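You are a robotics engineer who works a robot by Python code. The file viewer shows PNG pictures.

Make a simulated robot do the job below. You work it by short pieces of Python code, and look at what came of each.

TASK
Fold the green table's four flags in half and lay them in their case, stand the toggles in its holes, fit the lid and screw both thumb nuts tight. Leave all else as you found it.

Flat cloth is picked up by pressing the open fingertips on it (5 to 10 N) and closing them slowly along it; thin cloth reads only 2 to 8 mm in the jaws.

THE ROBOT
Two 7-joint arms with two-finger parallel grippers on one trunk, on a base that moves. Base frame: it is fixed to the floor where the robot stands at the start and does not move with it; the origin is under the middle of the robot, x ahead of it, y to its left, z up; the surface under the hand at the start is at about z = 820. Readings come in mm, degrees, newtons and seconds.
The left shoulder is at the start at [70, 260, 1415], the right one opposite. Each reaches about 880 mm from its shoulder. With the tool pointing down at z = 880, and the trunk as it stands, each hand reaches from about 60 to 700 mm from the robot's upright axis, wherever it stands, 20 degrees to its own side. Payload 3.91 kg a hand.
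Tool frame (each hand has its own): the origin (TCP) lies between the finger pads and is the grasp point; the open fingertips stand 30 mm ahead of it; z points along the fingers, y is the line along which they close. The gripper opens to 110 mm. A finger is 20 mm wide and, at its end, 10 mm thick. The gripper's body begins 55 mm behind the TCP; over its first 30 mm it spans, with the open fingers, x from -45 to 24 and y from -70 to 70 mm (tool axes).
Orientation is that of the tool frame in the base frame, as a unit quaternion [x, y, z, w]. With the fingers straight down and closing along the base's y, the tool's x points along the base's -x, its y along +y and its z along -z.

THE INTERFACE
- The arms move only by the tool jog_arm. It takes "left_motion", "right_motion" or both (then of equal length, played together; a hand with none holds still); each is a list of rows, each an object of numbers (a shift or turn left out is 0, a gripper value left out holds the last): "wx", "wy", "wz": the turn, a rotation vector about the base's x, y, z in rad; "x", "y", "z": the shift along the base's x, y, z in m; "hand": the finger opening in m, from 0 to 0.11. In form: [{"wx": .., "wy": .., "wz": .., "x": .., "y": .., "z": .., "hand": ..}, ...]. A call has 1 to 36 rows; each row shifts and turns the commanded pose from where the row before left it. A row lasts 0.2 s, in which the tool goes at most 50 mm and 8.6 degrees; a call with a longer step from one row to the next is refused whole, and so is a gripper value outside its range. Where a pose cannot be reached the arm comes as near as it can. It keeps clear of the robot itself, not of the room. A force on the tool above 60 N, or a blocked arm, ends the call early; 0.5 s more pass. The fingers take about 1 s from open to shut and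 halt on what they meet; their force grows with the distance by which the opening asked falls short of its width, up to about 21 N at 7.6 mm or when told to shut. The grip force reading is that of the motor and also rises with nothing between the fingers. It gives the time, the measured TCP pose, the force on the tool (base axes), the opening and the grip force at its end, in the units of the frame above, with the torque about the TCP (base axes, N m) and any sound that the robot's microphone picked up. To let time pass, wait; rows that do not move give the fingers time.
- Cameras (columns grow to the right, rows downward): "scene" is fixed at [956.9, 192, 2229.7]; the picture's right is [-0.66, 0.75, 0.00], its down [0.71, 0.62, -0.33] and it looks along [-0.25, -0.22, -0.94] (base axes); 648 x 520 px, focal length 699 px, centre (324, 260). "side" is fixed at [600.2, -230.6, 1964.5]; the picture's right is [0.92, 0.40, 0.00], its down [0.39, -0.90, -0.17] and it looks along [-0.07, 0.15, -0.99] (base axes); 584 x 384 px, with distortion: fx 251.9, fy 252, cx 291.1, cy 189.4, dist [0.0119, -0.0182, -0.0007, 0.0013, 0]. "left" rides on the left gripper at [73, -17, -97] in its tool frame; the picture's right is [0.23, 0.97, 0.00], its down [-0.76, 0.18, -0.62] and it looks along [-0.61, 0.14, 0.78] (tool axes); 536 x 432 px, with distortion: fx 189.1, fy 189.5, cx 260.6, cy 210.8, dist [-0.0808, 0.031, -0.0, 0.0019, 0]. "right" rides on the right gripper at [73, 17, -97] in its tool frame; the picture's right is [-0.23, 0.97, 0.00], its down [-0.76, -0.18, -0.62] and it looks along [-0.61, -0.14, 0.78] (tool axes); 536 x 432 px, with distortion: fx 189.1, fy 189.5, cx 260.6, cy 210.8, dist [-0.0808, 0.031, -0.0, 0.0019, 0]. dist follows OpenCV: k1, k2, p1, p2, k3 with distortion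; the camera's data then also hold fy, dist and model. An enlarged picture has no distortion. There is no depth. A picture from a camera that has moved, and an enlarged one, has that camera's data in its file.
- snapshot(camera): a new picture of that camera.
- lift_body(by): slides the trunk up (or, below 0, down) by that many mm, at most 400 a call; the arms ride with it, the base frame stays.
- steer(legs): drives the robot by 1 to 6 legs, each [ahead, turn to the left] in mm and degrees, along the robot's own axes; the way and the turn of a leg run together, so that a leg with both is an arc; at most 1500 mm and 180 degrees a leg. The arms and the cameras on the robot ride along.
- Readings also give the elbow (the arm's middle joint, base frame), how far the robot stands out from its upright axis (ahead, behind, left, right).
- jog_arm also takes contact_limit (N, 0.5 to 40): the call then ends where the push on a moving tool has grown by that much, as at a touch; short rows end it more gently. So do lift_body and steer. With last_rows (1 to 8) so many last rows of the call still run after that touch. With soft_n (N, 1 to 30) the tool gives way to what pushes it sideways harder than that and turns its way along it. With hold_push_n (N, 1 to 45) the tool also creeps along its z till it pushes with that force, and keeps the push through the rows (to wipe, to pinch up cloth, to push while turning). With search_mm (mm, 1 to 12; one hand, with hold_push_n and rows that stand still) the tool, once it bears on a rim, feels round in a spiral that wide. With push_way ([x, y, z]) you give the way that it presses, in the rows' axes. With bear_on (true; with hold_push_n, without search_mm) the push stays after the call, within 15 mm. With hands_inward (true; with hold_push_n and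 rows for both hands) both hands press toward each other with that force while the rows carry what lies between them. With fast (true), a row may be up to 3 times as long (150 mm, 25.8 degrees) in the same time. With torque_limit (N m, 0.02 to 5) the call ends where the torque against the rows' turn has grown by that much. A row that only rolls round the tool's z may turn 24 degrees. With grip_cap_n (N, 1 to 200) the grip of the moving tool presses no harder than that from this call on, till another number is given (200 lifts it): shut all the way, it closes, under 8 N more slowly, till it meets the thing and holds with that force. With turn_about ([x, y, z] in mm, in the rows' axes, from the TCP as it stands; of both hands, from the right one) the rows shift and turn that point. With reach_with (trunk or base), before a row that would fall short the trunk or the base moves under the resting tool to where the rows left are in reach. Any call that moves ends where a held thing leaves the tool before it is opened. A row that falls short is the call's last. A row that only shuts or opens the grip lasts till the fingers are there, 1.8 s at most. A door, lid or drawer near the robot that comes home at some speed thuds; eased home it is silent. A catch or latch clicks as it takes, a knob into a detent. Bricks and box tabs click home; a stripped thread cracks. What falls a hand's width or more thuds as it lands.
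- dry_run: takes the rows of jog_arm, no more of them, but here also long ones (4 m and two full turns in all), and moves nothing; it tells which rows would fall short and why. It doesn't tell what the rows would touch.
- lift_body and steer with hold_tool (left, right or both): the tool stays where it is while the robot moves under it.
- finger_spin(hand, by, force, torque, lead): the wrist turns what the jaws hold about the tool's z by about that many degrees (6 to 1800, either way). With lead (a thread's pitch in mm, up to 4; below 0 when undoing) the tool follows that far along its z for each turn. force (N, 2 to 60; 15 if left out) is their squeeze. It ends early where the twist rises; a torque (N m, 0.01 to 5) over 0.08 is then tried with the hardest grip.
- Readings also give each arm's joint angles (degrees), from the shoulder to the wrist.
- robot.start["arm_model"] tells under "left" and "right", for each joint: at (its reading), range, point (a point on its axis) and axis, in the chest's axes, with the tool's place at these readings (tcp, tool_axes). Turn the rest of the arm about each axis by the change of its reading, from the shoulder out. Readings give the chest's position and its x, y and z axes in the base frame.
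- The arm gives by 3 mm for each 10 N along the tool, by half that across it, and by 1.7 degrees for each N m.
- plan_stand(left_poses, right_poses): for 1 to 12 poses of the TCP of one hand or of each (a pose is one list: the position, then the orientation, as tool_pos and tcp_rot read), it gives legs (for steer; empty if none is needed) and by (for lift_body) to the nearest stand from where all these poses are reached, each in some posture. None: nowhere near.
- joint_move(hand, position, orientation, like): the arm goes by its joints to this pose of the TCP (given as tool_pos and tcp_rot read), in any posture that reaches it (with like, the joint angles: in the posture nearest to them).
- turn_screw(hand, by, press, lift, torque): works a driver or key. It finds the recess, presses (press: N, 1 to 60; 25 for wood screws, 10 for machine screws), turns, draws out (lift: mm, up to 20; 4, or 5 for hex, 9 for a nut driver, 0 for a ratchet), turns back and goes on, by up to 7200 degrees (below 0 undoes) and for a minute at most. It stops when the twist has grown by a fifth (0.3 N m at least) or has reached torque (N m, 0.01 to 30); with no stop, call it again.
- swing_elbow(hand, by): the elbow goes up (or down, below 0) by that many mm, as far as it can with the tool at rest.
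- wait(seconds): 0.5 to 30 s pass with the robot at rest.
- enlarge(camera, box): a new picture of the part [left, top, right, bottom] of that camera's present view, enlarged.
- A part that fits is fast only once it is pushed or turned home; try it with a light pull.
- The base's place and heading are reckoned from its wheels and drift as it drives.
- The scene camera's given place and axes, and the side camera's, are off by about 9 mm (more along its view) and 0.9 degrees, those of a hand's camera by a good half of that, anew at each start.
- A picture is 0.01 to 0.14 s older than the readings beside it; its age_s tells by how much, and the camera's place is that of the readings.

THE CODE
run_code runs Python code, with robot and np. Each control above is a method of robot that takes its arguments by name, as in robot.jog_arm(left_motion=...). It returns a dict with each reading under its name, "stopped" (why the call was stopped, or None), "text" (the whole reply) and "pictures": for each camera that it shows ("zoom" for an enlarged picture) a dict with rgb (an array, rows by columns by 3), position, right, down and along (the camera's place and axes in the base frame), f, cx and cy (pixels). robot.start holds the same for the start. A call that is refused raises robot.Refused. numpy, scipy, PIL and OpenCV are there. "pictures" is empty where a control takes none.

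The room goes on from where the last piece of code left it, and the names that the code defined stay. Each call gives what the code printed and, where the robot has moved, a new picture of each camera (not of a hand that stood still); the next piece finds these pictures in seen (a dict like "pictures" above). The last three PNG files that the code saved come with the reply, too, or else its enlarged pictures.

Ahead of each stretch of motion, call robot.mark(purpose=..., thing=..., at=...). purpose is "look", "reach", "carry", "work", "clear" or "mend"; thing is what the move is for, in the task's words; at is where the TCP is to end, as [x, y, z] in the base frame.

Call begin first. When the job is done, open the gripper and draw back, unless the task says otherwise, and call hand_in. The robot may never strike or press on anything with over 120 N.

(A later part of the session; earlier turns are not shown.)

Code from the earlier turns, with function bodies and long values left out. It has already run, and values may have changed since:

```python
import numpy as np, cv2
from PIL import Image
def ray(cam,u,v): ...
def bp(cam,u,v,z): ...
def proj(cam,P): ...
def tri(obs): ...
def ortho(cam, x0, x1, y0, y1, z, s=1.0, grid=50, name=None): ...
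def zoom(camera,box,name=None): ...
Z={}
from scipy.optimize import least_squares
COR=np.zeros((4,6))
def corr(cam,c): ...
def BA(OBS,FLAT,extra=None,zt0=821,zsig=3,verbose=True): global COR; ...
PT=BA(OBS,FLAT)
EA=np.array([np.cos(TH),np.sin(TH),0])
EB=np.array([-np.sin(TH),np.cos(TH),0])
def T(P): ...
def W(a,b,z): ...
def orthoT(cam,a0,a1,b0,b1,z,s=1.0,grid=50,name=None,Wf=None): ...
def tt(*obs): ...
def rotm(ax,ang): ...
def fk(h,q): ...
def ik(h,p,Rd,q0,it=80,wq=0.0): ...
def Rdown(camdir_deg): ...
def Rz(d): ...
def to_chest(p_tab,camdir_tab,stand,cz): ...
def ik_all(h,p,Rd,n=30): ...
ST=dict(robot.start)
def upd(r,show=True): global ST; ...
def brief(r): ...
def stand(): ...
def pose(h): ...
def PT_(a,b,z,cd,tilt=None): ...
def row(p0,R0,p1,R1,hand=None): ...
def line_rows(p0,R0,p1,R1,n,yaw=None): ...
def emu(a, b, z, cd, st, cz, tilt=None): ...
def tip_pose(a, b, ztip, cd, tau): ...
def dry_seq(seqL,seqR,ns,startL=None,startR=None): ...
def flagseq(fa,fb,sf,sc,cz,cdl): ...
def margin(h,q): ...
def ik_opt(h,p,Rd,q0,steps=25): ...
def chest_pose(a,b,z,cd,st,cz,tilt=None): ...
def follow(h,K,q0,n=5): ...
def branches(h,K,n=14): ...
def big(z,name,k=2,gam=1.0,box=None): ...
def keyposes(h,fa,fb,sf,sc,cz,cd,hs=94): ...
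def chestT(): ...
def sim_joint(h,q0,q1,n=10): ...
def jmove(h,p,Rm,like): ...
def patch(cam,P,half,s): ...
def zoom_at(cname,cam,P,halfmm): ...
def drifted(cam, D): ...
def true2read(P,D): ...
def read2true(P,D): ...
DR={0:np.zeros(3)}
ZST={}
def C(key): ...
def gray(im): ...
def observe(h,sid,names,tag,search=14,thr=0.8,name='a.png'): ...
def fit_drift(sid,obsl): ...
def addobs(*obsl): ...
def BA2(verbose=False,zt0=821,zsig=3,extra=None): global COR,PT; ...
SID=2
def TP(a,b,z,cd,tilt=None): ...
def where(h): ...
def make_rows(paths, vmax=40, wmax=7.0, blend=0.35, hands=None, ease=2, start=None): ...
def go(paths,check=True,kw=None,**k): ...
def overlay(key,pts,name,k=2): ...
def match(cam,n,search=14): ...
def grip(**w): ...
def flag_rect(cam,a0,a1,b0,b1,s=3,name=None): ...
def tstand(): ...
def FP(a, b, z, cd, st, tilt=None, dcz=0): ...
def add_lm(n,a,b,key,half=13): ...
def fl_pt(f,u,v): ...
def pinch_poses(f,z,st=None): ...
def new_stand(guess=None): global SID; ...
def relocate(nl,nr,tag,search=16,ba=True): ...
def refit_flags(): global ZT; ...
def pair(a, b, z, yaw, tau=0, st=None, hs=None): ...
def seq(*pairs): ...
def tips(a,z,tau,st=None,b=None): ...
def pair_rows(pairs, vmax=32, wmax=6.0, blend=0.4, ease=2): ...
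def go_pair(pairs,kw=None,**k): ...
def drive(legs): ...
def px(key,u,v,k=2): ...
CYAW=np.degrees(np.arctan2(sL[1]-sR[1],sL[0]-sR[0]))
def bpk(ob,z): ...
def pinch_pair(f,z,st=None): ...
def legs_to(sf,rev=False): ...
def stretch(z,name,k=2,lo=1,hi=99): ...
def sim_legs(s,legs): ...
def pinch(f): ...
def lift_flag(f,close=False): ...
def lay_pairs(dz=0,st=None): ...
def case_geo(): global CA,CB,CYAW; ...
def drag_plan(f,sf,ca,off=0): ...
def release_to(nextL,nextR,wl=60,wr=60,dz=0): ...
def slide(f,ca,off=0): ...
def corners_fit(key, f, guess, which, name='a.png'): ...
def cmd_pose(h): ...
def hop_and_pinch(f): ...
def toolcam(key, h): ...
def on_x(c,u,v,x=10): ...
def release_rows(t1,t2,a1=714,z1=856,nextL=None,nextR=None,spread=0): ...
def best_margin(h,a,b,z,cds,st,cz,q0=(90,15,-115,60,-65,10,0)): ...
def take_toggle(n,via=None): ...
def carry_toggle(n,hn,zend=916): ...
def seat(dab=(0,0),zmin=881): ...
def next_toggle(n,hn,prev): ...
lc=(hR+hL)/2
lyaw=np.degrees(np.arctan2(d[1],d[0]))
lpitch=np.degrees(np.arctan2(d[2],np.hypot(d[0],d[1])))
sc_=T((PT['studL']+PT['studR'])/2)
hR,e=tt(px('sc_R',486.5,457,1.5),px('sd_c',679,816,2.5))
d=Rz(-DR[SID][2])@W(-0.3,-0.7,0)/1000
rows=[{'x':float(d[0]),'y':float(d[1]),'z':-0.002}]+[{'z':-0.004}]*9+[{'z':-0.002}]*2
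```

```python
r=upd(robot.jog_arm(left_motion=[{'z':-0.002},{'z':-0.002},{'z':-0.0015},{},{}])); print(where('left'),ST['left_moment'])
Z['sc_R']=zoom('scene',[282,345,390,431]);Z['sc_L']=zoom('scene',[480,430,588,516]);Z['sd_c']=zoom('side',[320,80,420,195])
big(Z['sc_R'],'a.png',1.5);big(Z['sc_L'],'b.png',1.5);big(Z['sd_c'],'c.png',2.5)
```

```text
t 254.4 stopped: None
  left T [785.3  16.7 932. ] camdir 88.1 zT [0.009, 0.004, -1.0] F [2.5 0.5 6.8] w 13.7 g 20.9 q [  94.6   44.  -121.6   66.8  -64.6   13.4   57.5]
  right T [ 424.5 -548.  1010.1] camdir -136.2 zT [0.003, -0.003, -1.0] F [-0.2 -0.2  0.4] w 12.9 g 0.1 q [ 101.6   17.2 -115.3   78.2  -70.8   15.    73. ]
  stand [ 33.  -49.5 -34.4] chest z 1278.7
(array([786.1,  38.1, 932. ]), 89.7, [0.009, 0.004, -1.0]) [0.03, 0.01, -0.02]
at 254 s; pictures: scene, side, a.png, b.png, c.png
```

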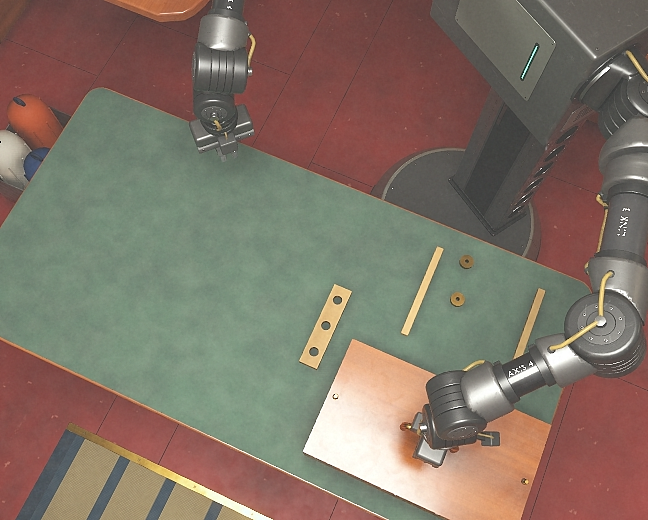

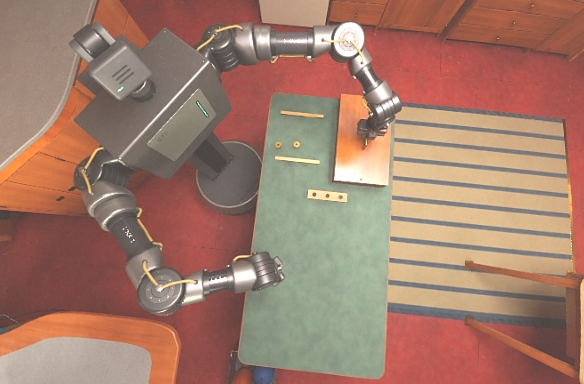

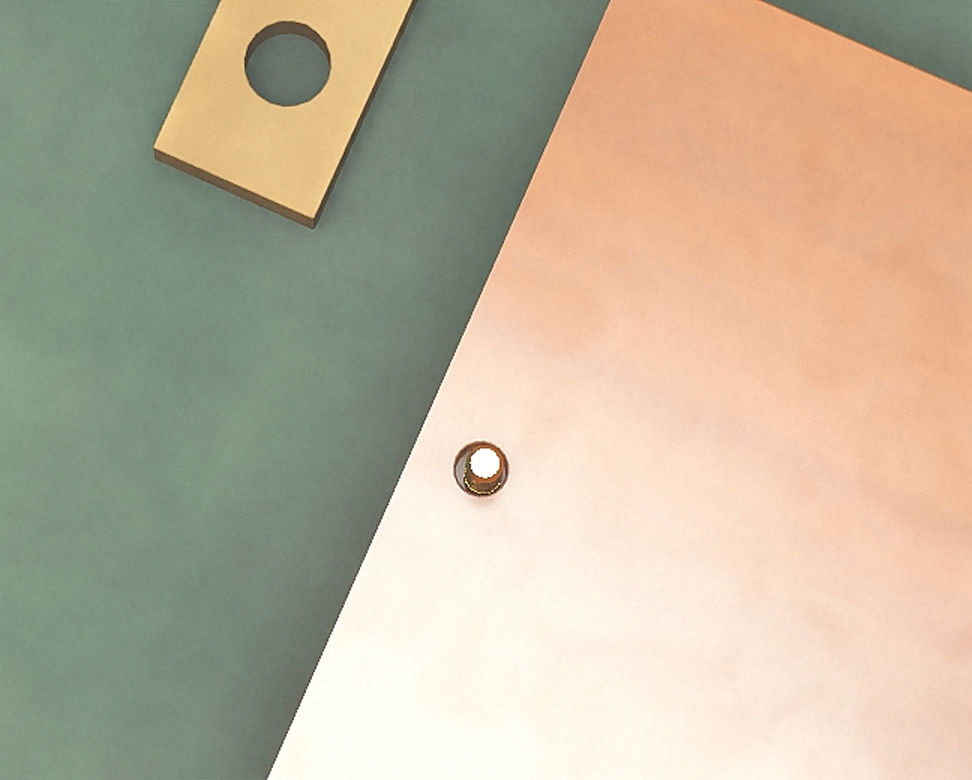

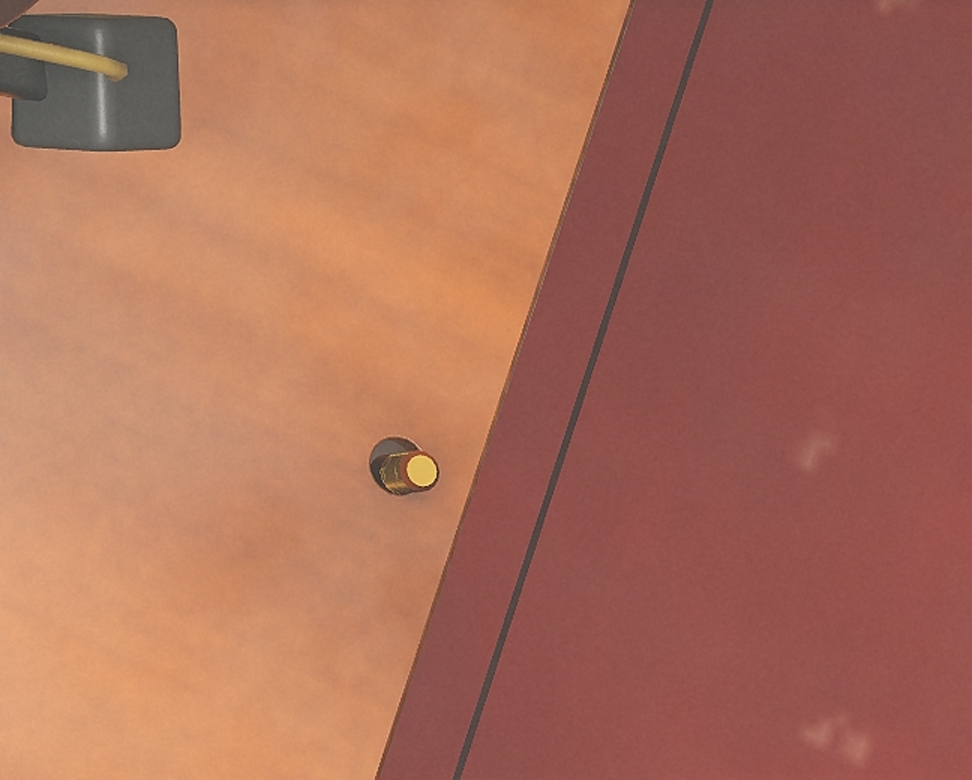

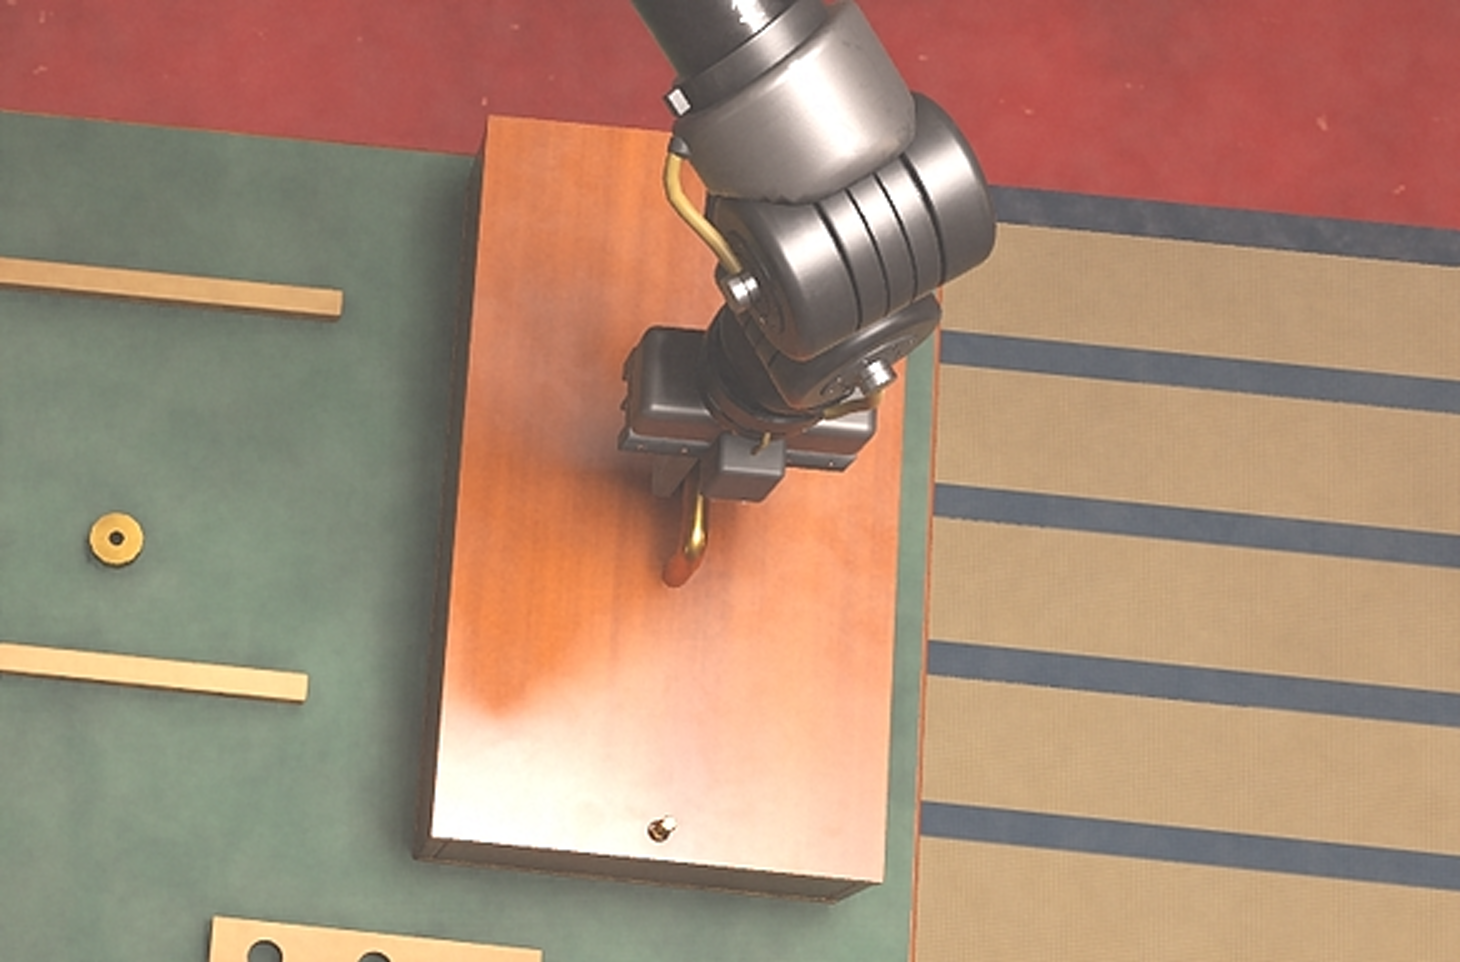

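```python
Z['sc_n3']=zoom('scene',[408,237,516,323]);big(Z['sc_n3'],'a.png',2,0.8)
def circle(key,P,r0,rng=2.0,s=10,n=72,sign=None):
    # fits a circle's centre on the level plane through P by the strongest radial edge
    im,ok=patch(C(key),np.asarray(P,float),r0+rng+3,s); im=cv2.GaussianBlur(im.astype(np.float32),(0,0),1.5); m=im.shape[0]/2-.5; c=np.zeros(2)
    for it in range(3):
        pts=[]
        for a in np.linspace(0,2*np.pi,n,endpoint=False):
            rr=np.arange(r0-rng,r0+rng,0.05); A=c[0]+rr*np.cos(a); B=c[1]+rr*np.sin(a)
            v=cv2.remap(im,(m-B*s).astype(np.float32)[None],(m-A*s).astype(np.float32)[None],cv2.INTER_LINEAR)[0]
            gr=np.linalg.norm(v[6:]-v[:-6],axis=1); j=gr.argmax(); pts.append((A[j+3],B[j+3]))
        pts=np.array(pts); f=least_squares(lambda x:np.linalg.norm(pts-x[:2],axis=1)-x[2],[*c,r0],loss='cauchy',f_scale=0.15); c=f.x[:2]
    return np.asarray(P)+c[0]*EA+c[1]*EB,f.x[2],float(np.median(np.abs(f.fun)))
for n in('N1','N2'):
    P,rr,e=circle('sc_n3',W(*T(PT[n])[:2],834.5),4.3,1.8); print(n,T(PT[n]),T(P),rr,e)
p0=where('left')[0]
for n,sn in(('N2','studR'),('N1','studR'),('N1','studL')):
  for cd in(90,30):
    a,b,_=T(PT[n]); s_=T(PT[sn])
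    print(n,sn,cd,dry_seq([TP(p0[0],p0[1],990,90),TP(620,20,975,cd),TP(a+10,b,885,cd),TP(a,b,853,cd),TP(a+10,b,885,cd),TP(600,(b+s_[1])/2,965,cd),TP(s_[0],s_[1],965,cd),TP(s_[0],s_[1],925,cd)],None,[2,5,5,2,2,5,5,2]))
```

```text
N1 [400.2 -10.6 835. ] [400.  -10.8 834.5] 4.310390502605637 0.040533240117709646
N2 [487.2   0.1 835.5] [486.7  -0.1 834.5] 4.313453422017546 0.03095738179644769
N2 studR 90 every row is in reach
N2 studR 30 every row is in reach
N1 studR 90 every row is in reach
N1 studR 30 every row is in reach
N1 studL 90 every row is in reach
N1 studL 30 every row is in reach
at 254 s; pictures: scene, side, a.png
```

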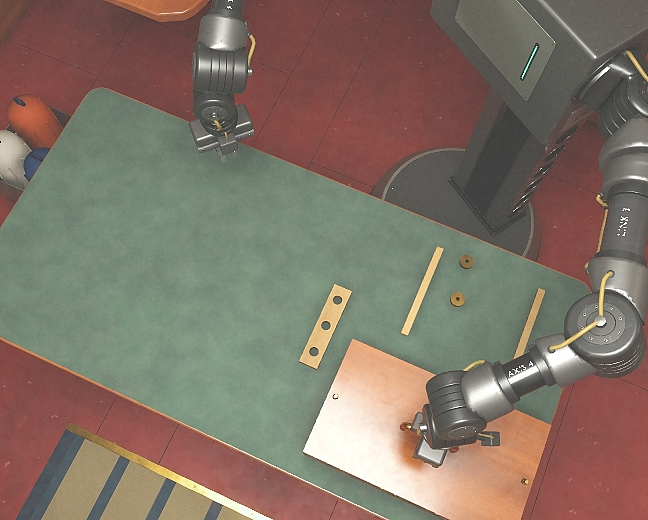

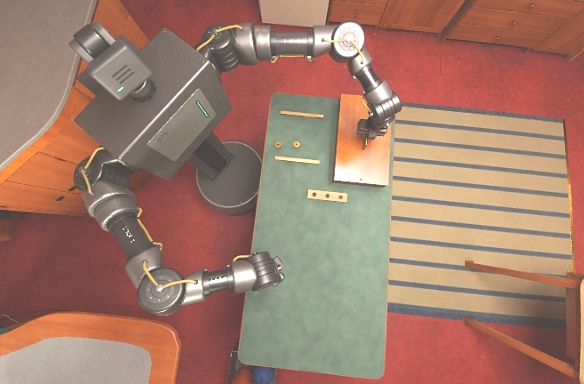

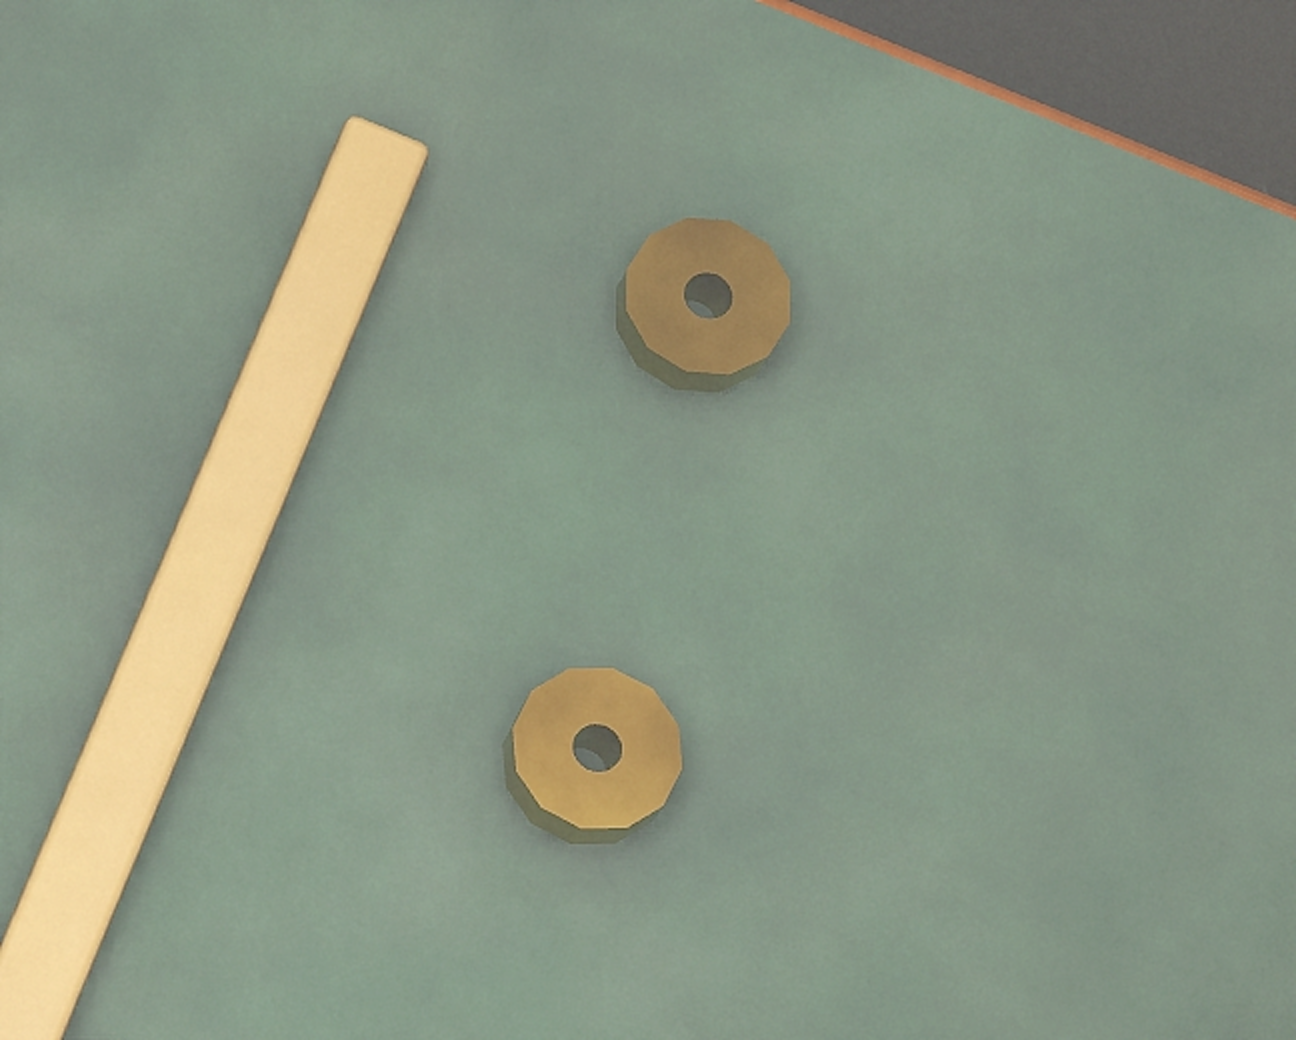

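```python
print(where('left'))
print(ST.keys())
print(PT)
```

```text
(array([786.1,  38.1, 932. ]), 89.7, [0.009, 0.004, -1.0])
dict_keys(['stopped', 'text', 't', 'left_tool_pos', 'left_tcp_rot', 'left_ft_force', 'left_moment', 'left_width', 'left_grasp_force', 'left_joint angles', 'left_elbow', 'right_tool_pos', 'right_tcp_rot', 'right_ft_force', 'right_moment', 'right_width', 'right_grasp_force', 'right_joint angles', 'right_elbow', 'trunk travel left (down, up)', 'robot x, y, heading', 'stands out', 'chest position', 'chest axes', 'pictures', 'arm_model', "right joints allow a turn about the tool's z of", 'left_mean force', 'right_mean force', 'stopped in row 5 (right hand)', "left joints allow a turn about the tool's z of", 'stops so far', 'stopped in leg 1', 'stopped in row 8 (left hand)', 'stopped in row 11 (left hand)'])
{'crossFL': array([677.7, -87.3, 821.3]), 'blueNL': array([721.9, -74.4, 821.5]), 'rackNR': array([609.2, -73.1, 834.2]), 'rackNL': array([597.7, -35.3, 834.4]), 'rackFR': array([781.3, -21.4, 834.7]), 'T1': array([631.7, -45.8, 870.6]), 'T2': array([689.1, -29. , 870.7]), 'T3': array([746.5, -11.7, 870.8]), 'H1': array([645.7, 393.2, 848.7]), 'H2': array([698.2, 408.9, 849.2]), 'H3': array([751.1, 424.9, 849. ]), 'studL': array([685.7, 450.6, 909.4]), 'studR': array([795.4,  86.8, 910. ]), 'N1': array([385.6, 107.6, 835. ]), 'N2': array([465.6, 143.3, 835.5]), 'lidHL': array([ 581.2, -305.4,  830.3]), 'lidHR': array([ 721.2, -657.7,  830.4]), 'lidNL': array([ 466.5, -335.7,  830. ]), 'lidFL': array([ 683.6, -248.5,  830.1]), 'lidNR': array([ 618.4, -715.4,  829.5]), 'lidFR': array([ 835.8, -627.8,  828.6]), 'crossNL': array([ 439.8, -163.6,  821.3]), 'c1': array([ 575.7, -260.4,  821.3]), 'c2': array([ 624.7, -245.1,  821.2]), 'c3': array([ 535.2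, -132.9,  821.1]), 'c4': array([ 583.3, -117.5,  821. ]), 'c5': array([ 481.3, -290.8,  821.3]), 'crossFR': array([ 775.5, -390.3,  821.2]), 'blueNR': array([ 808.3, -380.5,  821.6]), 'blueFR': array([1048.3, -313.1,  821.3]), 'blueFL': array([961. ,  -6.6, 821.3]), 'b1': array([ 858.6, -254.7,  821.4]), 'b3': array([ 912.3, -132.1,  821.4]), 'yelNL': array([ 812.5, -417.3,  821.7]), 'yelFL': array([1048.4, -339. ,  821.3]), 'redFL': array([ 784. , -424.9,  821.3]), 'redNR': array([ 631.6, -798.5,  821.3]), 'batL_FR': array([532.5, 318.9, 830.4]), 'batL_FL': array([527.1, 332.6, 831.7]), 'batL_NL': array([327.6, 271.8, 831.5]), 'batR_FL': array([594.7, 112.2, 831.2]), 'batR_FR': array([599.2,  97.5, 832.7]), 'batR_NR': array([398.1,  38.2, 829. ]), 'caseNR': array([687.9,  39.9, 882.9]), 'cross0': array([ 624.2, -246.1,  821.2]), 'cross1': array([ 639.2, -293.9,  821.2]), 'cross2': array([ 576.3, -261.1,  821.2]), 'cross3': array([ 591.4, -308.7,  821.1]), 'cross4': array([ 719.5, -215.6,  821.3]), 'cross5': array([ 480.8, -291.6,  821.3]), 'cross6': array([ 734.7, -263.4,  821.3]), 'cross7': array([ 495.9, -339.3,  821.2]), 'cross8': array([678.2, -87. , 821.3]), 'cross9': array([ 439.7, -163.1,  821.3]), 'cross10': array([ 673.6, -401.4,  821.3]), 'cross11': array([ 625.9, -416.7,  821.3]), 'red0': array([ 725.7, -581.2,  821.2]), 'red1': array([ 739.3, -629.4,  821.2]), 'red2': array([ 677.7, -594.9,  821.1]), 'red3': array([ 691.1, -643. ,  821.2]), 'red4': array([ 822.1, -553.9,  821.3]), 'red5': array([ 581. , -622.3,  821.2]), 'red6': array([ 835.7, -602.1,  821.3]), 'red7': array([ 594.8, -670.4,  821.2]), 'red8': array([ 785.4, -424.3,  821.5]), 'red9': array([ 544.1, -492.5,  821.2]), 'red10': array([ 770.4, -738.3,  821.2]), 'red11': array([ 722.1, -751.6,  821.3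]), 'yelNR': array([ 911.6, -720.5,  821.3]), 'yelNB': array([ 904.7, -699.6,  821.3])}
at 254 s; pictures: none, as the robot has not moved
```

```python
for c in ('scene','side','left'):
    r=robot.snapshot(camera=c); Image.fromarray(r['pictures'][c]['rgb']).save(f's_{c}.png')
print(ST['text'])
```

```text
t: 254.4
left_tool_pos: [745.7, 246.9, 932.0]
left_tcp_rot: [0.607, 0.794, 0.005, 0.001]
left_ft_force: [2.2, 1.2, 6.8]
left_mean force: [2.14, 0.99, 5.9]
left_moment: [0.03, 0.01, -0.02]
left_width: 13.7
left_grasp_force: 20.9
left_joint angles: [94.6, 44.0, -121.6, 66.8, -64.6, 13.4, 57.5]
left_elbow: [540.0, 334.0, 1286.0]
right_tool_pos: [566.9, -398.9, 1010.1]
right_tcp_rot: [-0.507, 0.862, -0.002, 0.001]
right_ft_force: [-0.1, -0.2, 0.4]
right_mean force: [-0.02, -0.22, 0.32]
right_moment: [0.04, 0.0, 0.0]
right_width: 12.9
right_grasp_force: 0.1
right_joint angles: [101.6, 17.2, -115.3, 78.2, -70.8, 15.0, 73.0]
right_elbow: [360.0, -500.0, 1340.0]
left joints allow a turn about the tool's z of: [240.0, -120.0]
trunk travel left (down, up): [-789.0, 151.0]
robot x, y, heading: [46.1, -37.6, -17.3]
stands out: [660.0, 280.0, 580.0, 430.0]
chest position: [46.2, -41.3, 1278.7]
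chest axes: [[0.9554, -0.2954, 0.0002], [0.2954, 0.9554, 0.0001], [-0.0002, -0.0001, 1.0]]
stops so far: 1
at 254 s; pictures: s_scene.png, s_side.png, s_left.png
```

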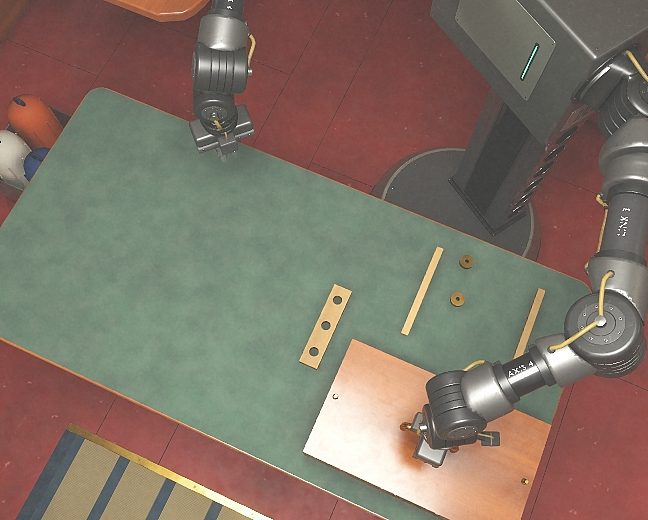

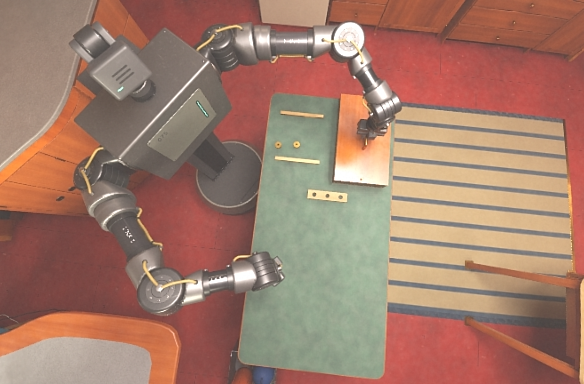

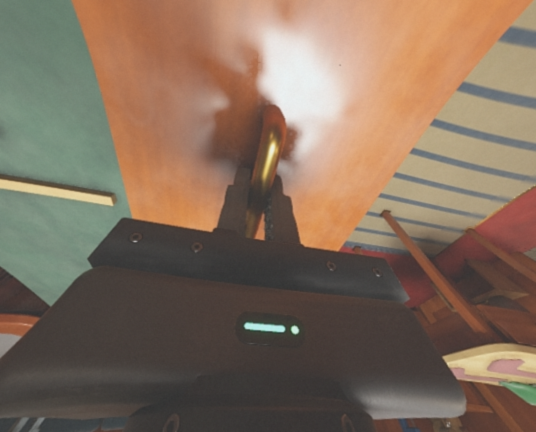

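```python
robot.mark(purpose='clear',thing='lid',at=[float(x) for x in TP(786,38,988,90)[0]])
grip(left=48)
print(where('left'))
robot.mark(purpose='reach',thing='thumb nut',at=[float(x) for x in TP(486.9,0,854,90)[0]])
r=go({'left':[TP(786,38,992,90),TP(620,18,975,90),TP(489,0,885,90)]},vmax=42,blend=0.4)
Z['l_n2a']=zoom('left',[190,100,330,220]); ZST['l_n2a']=SID
big(Z['l_n2a'],'a.png',1,1.0)
print(Z['l_n2a']['rgb'].shape)
```

```text
t 256.6 stopped: None
  left T [786.3  16.7 930.4] camdir 88.1 zT [0.004, 0.005, -1.0] F [-0.2 -0.2  0. ] w 47.7 g 0.0 q [  94.4   43.7 -121.6   66.2  -64.7   13.7   57.1]
  right T [ 425.  -548.  1010.1] camdir -136.2 zT [0.001, -0.004, -1.0] F [ 0.  -0.3  0.3] w 12.9 g 0.0 q [ 101.7   17.2 -115.3   78.2  -70.8   15.    73. ]
  stand [ 32.9 -49.5 -34.4] chest z 1278.6
(array([787. ,  38.1, 930.4]), 89.7, [0.004, 0.005, -1.0])
t 259.3 stopped: None
  left T [486.1 -12.9 881.1] camdir 88.2 zT [-0.002, -0.001, -1.0] F [ 0.2 -0.4  0.6] w 47.7 g 0.0 q [  84.8   44.4 -118.2  129.6  -66.6  -22.7  113.8]
  right T [ 424.9 -547.9 1010.2] camdir -136.2 zT [0.001, -0.004, -1.0] F [ 0.  -0.3  0.3] w 12.9 g 0.0 q [ 101.5   17.2 -115.3   78.1  -70.7   14.9   73. ]
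  stand [ 32.9 -49.5 -34.4] chest z 1280.4
  true left (array([487.8,   0.1, 881.1]), 89.8, [-0.002, -0.001, -1.0]) err [-1.2 -0.2 -3.9]
(434, 536, 3)
at 259 s; pictures: scene, left, side, a.png
```

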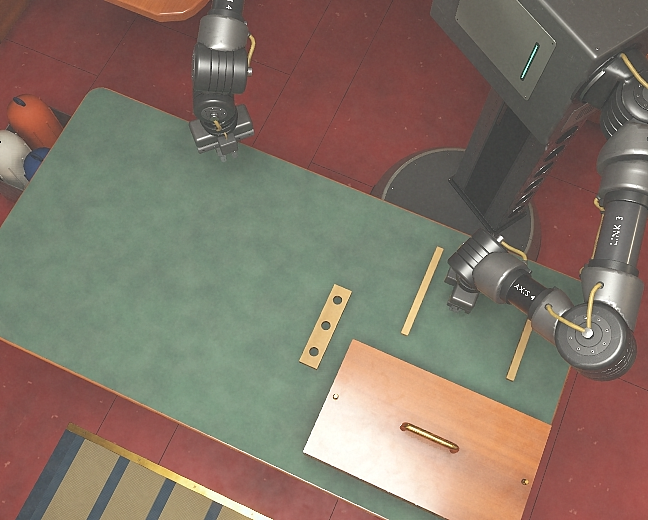

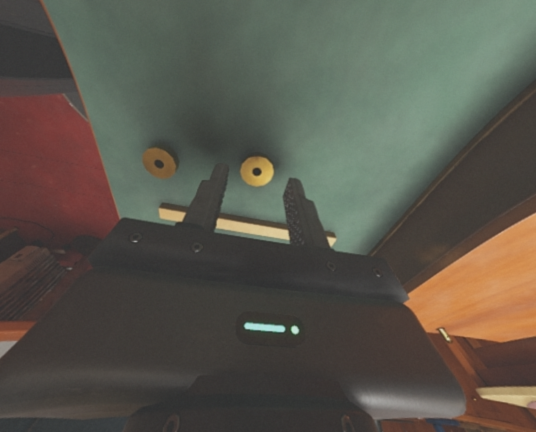

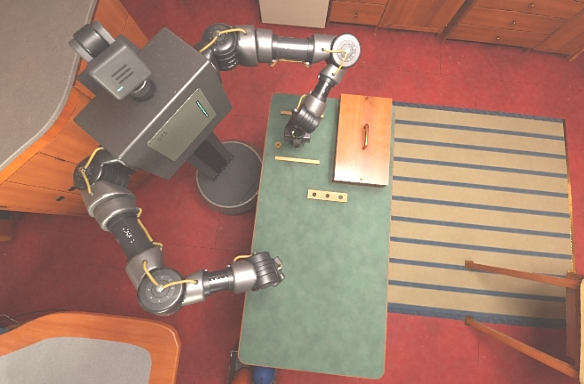

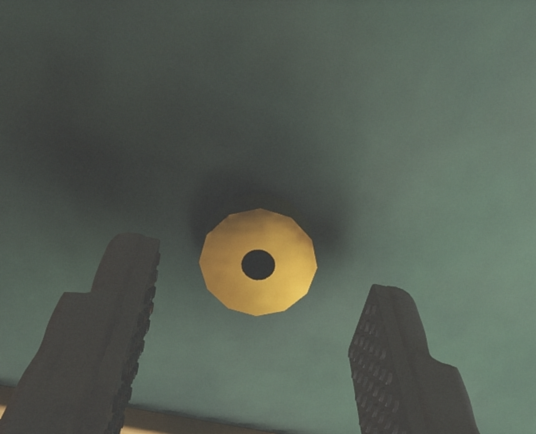

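```python
c,r0,e=circle('l_n2a',W(486.9,0,835),4.3); print(T(c),r0,e)
c2,r2,e2=circle('l_n2a',W(486.9,0,835),14.7); print(T(c2),r2,e2)
def nutpoly(key,P,s=10):
    im,ok=patch(C(key),np.asarray(P,float),20,s); im=cv2.GaussianBlur(im.astype(np.float32),(0,0),1.5); m=im.shape[0]/2-.5
    ang=np.radians(np.arange(0,360,2.)); rr=np.arange(12,18,0.05); out=[]
    for a in ang:
        A=rr*np.cos(a); B=rr*np.sin(a)
        v=cv2.remap(im,(m-B*s).astype(np.float32)[None],(m-A*s).astype(np.float32)[None],cv2.INTER_LINEAR)[0]
        gr=np.linalg.norm(v[6:]-v[:-6],axis=1); out.append(rr[gr.argmax()+3])
    out=np.array(out); res={}
    for n in (10,11,12,13,14):
        h=(out-out.mean())@np.exp(1j*n*ang)/len(ang)*2; res[n]=(round(abs(h),3),round(np.degrees(np.angle(h))/n,1))
    return out,res,im
o,res,im=nutpoly('l_n2a',c); print(res,o.min(),o.max())
Image.fromarray(im.astype(np.uint8)).save('a.png')
Z['l_n1a']=zoom('left',[110,115,210,205]); ZST['l_n1a']=SID
c1,r1,e1=circle('l_n1a',W(400.1,-10.7,835),4.3); print('N1',T(c1),r1,e1)
o,res,im=nutpoly('l_n1a',c1); print(res)
print(upd(robot.wait(seconds=0.5),False)['left_tool_pos'] if False else '', where('left'))
```

```text
[486.7  -0.3 835. ] 4.286270770056027 0.01668957095132484
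[486.7  -0.3 835. ] 14.745144222291751 0.1004597985635387
{10: (np.float64(0.007), np.float64(16.9)), 11: (np.float64(0.001), np.float64(-6.8)), 12: (np.float64(0.205), np.float64(9.8)), 13: (np.float64(0.003), np.float64(6.8)), 14: (np.float64(0.004), np.float64(-10.5))} 14.550000000000036 15.150000000000045
N1 [399.7 -10.7 835. ] 4.317636390414487 0.023427773075535008
{10: (np.float64(0.003), np.float64(8.4)), 11: (np.float64(0.002), np.float64(16.0)), 12: (np.float64(0.208), np.float64(4.2)), 13: (np.float64(0.002), np.float64(-6.2)), 14: (np.float64(0.001), np.float64(7.9))}
 (array([487.8,   0.1, 881.1]), 89.8, [-0.002, -0.001, -1.0])
at 259 s; pictures: a.png
```

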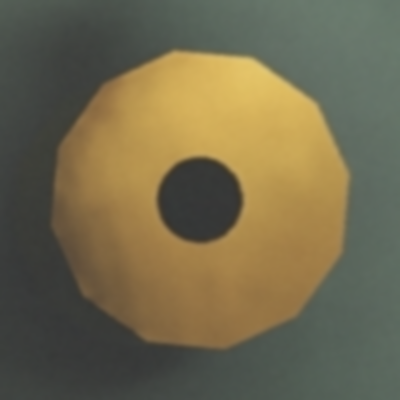

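```python
r=go({'left':[TP(486.7,-0.3,854.5,84.8)]},vmax=14,kw=dict(contact_limit=5))
Z['l_n2b']=zoom('left',[190,100,330,220]); ZST['l_n2b']=SID
c,r0,e=circle('l_n2b',W(486.7,-0.3,835),4.3); print(T(c),r0,e)
big(Z['l_n2b'],'a.png',1,1.0)
```

```text
t 260.8 stopped: None
  left T [485.  -13.  854.4] camdir 83.5 zT [0.001, 0.003, -1.0] F [-0.5 -0.6  0.4] w 47.7 g 0.0 q [  80.8   43.7 -118.6  126.1  -64.4  -25.4  106. ]
  right T [ 424.8 -548.1 1010.1] camdir -136.2 zT [0.001, -0.004, -1.0] F [-0.1 -0.2  0.4] w 12.9 g 0.1 q [ 101.5   17.2 -115.3   78.1  -70.7   14.9   73. ]
  stand [ 32.9 -49.5 -34.4] chest z 1280.4
  true left (array([486.7,  -0. , 854.4]), 85.1, [0.001, 0.003, -1.0]) err [-0.   0.3 -0.1]
[486.4  -0.2 835. ] 4.318137985396735 0.031581980233477136
at 261 s; pictures: scene, left, side, a.png
```

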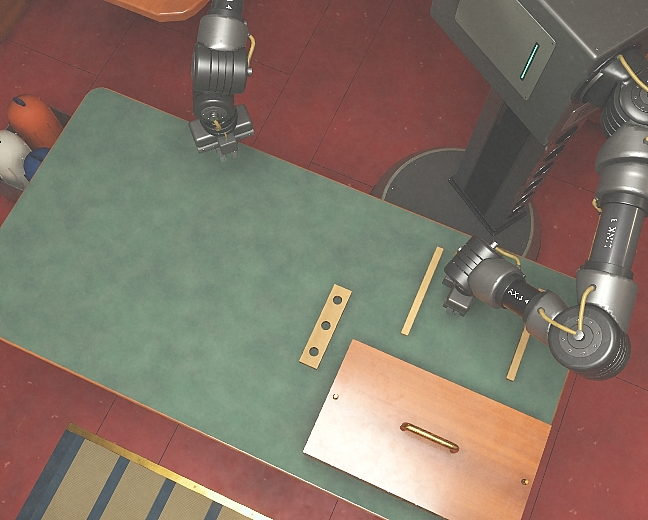

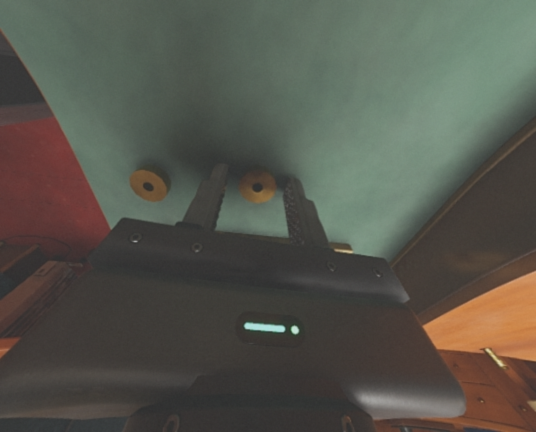

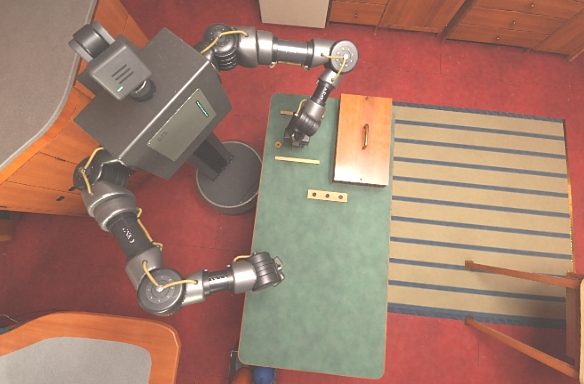

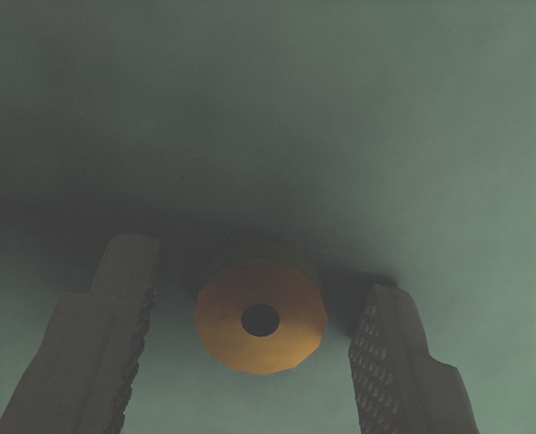

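```python
r=grip(left=0)
Z['l_n2c']=zoom('left',[190,100,330,220]); ZST['l_n2c']=SID
c,r0,e=circle('l_n2c',W(486.7,-0.3,835),4.3); print(T(c),r0,e,where('left'))
if 24<ST['left_width']<32:
    robot.mark(purpose='carry',thing='thumb nut',at=[float(x) for x in TP(785.8,-150.9,944,30)[0]])
    r=go({'left':[TP(492,-2,892,83),TP(610,-70,965,60),TP(770,-158,962,30)]},vmax=40,blend=0.45)
    Z['l_sR1']=zoom('left',[190,100,330,220]); ZST['l_sR1']=SID
    big(Z['l_sR1'],'a.png',2,1.0)
```

```text
t 261.8 stopped: None
  left T [485.2 -13.  854.3] camdir 83.5 zT [0.001, 0.003, -1.0] F [-0.5 -0.3  0.8] w 28.1 g 21.5 q [  80.8   43.8 -118.6  126.   -64.4  -25.4  105.8]
  right T [ 424.8 -548.  1010.2] camdir -136.2 zT [0.001, -0.004, -1.0] F [ 0.  -0.2  0.3] w 12.9 g 0.2 q [ 101.5   17.2 -115.3   78.1  -70.7   14.9   73. ]
  stand [ 32.9 -49.5 -34.4] chest z 1280.4
[486.4  -0.6 835. ] 4.3225409494235505 0.02492786089639676 (array([487. ,   0. , 854.3]), 85.1, [0.001, 0.003, -1.0])
t 264.7 stopped: None
  left T [ 763.9 -179.2  962.1] camdir 28.2 zT [0.0, -0.002, -1.0] F [-0.1 -0.3 -0.4] w 27.2 g 21.2 q [  95.5   16.1 -128.7   47.7  -64.1   28.3    8.9]
  right T [ 425.1 -548.  1010.1] camdir -136.2 zT [0.001, -0.004, -1.0] F [-0.2 -0.2  0.2] w 12.9 g 0.1 q [ 101.7   17.2 -115.3   78.2  -70.8   15.1   73. ]
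  stand [ 32.9 -49.5 -34.4] chest z 1278.3
  true left (array([ 770.1, -158.4,  962.1]), 29.8, [0.0, -0.002, -1.0]) err [ 0.2 -0.3  0.1]
at 265 s; pictures: scene, left, side, a.png
```

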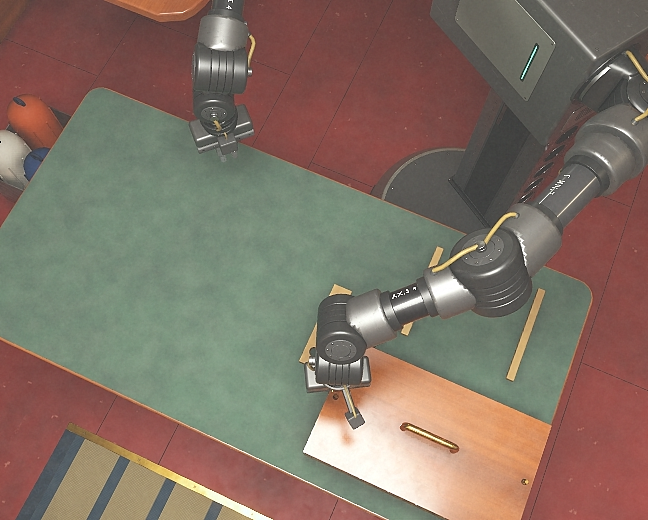

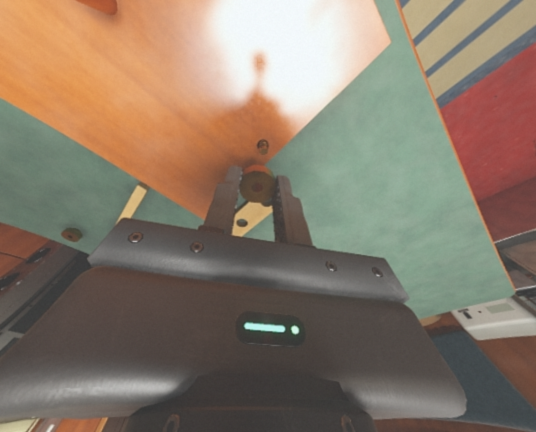

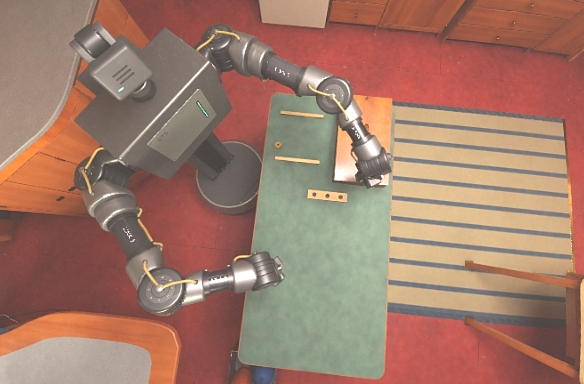

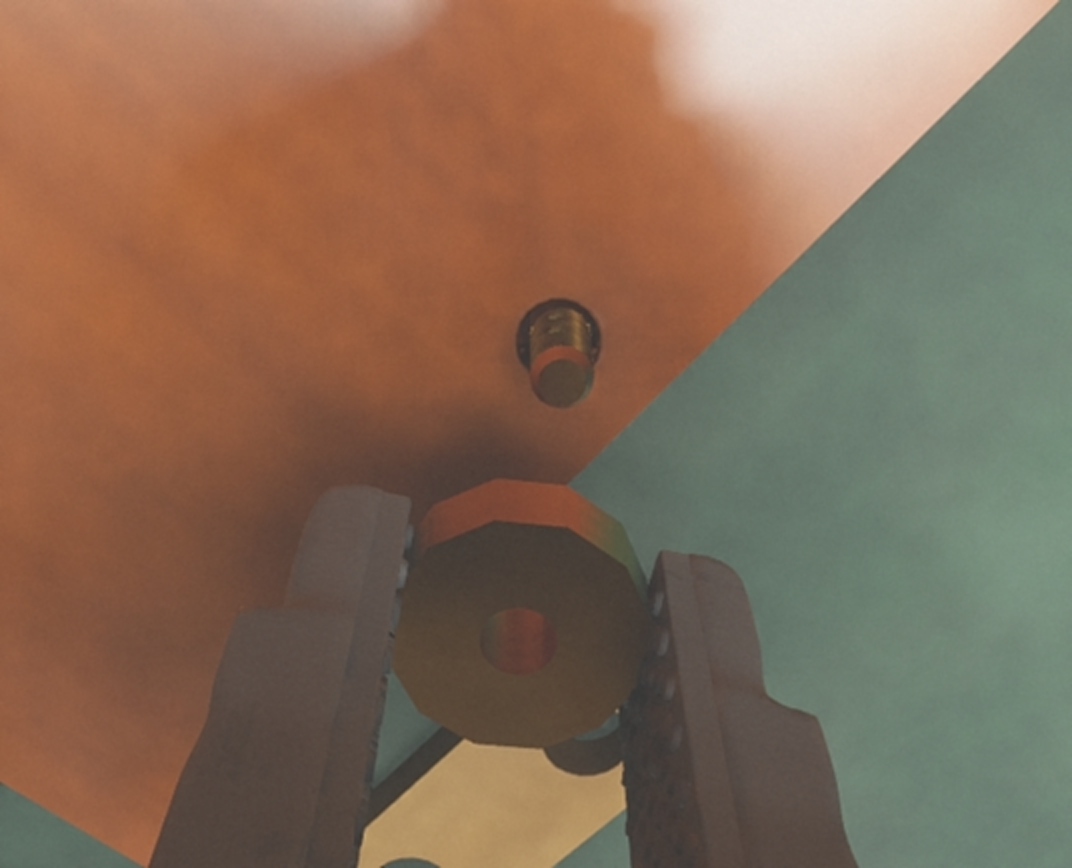

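```python
Z['l_sR2']=zoom('left',[235,125,295,175]); ZST['l_sR2']=SID
big(Z['l_sR2'],'a.png',2,0.8)
w=where('left'); print(w)
c,r0,e=circle('l_sR1',W(w[0][0],w[0][1],w[0][2]-19.3),4.3); print('nut hole',T(c),r0,e)
c_,r0,e=circle('l_sR1',W(w[0][0],w[0][1],w[0][2]-19.3),14.7,rng=1.5); print('nut rim',T(c_),r0,e)
for z in (909.7,):
    print(z,bpk(px('l_sR1',562,383),z))
    s,r0,e=circle('l_sR2',W(*bpk(px('l_sR1',562,383),z)),2.9,rng=0.8); print(T(s),r0,e)
h,r0,e=circle('l_sR2',W(*bpk(px('l_sR1',559,342),892.5)),6,rng=1); print('hole',T(h),r0,e)
overlay('l_sR2',[(W(785.8,-150.9,909.7),(255,0,0)),(W(785.8,-150.9,892.5),(0,255,0)),(s,(0,0,255))],'b.png')
```

```text
(array([ 770.1, -158.4,  962.1]), 29.8, [0.0, -0.002, -1.0])
nut hole [ 769.3 -158.1  942.8] 4.339686714538454 0.03925716213956987
nut rim [ 769.4 -158.2  942.8] 14.729820692201743 0.17607495918496596
909.7 [ 785.3 -150.7  909.7]
[ 785.3 -150.7  909.7] 3.024267758750664 0.06852545488503425
hole [ 784.4 -151.3  892.5] 5.789157297818836 0.04544920119766305
at 265 s; pictures: a.png, b.png
```

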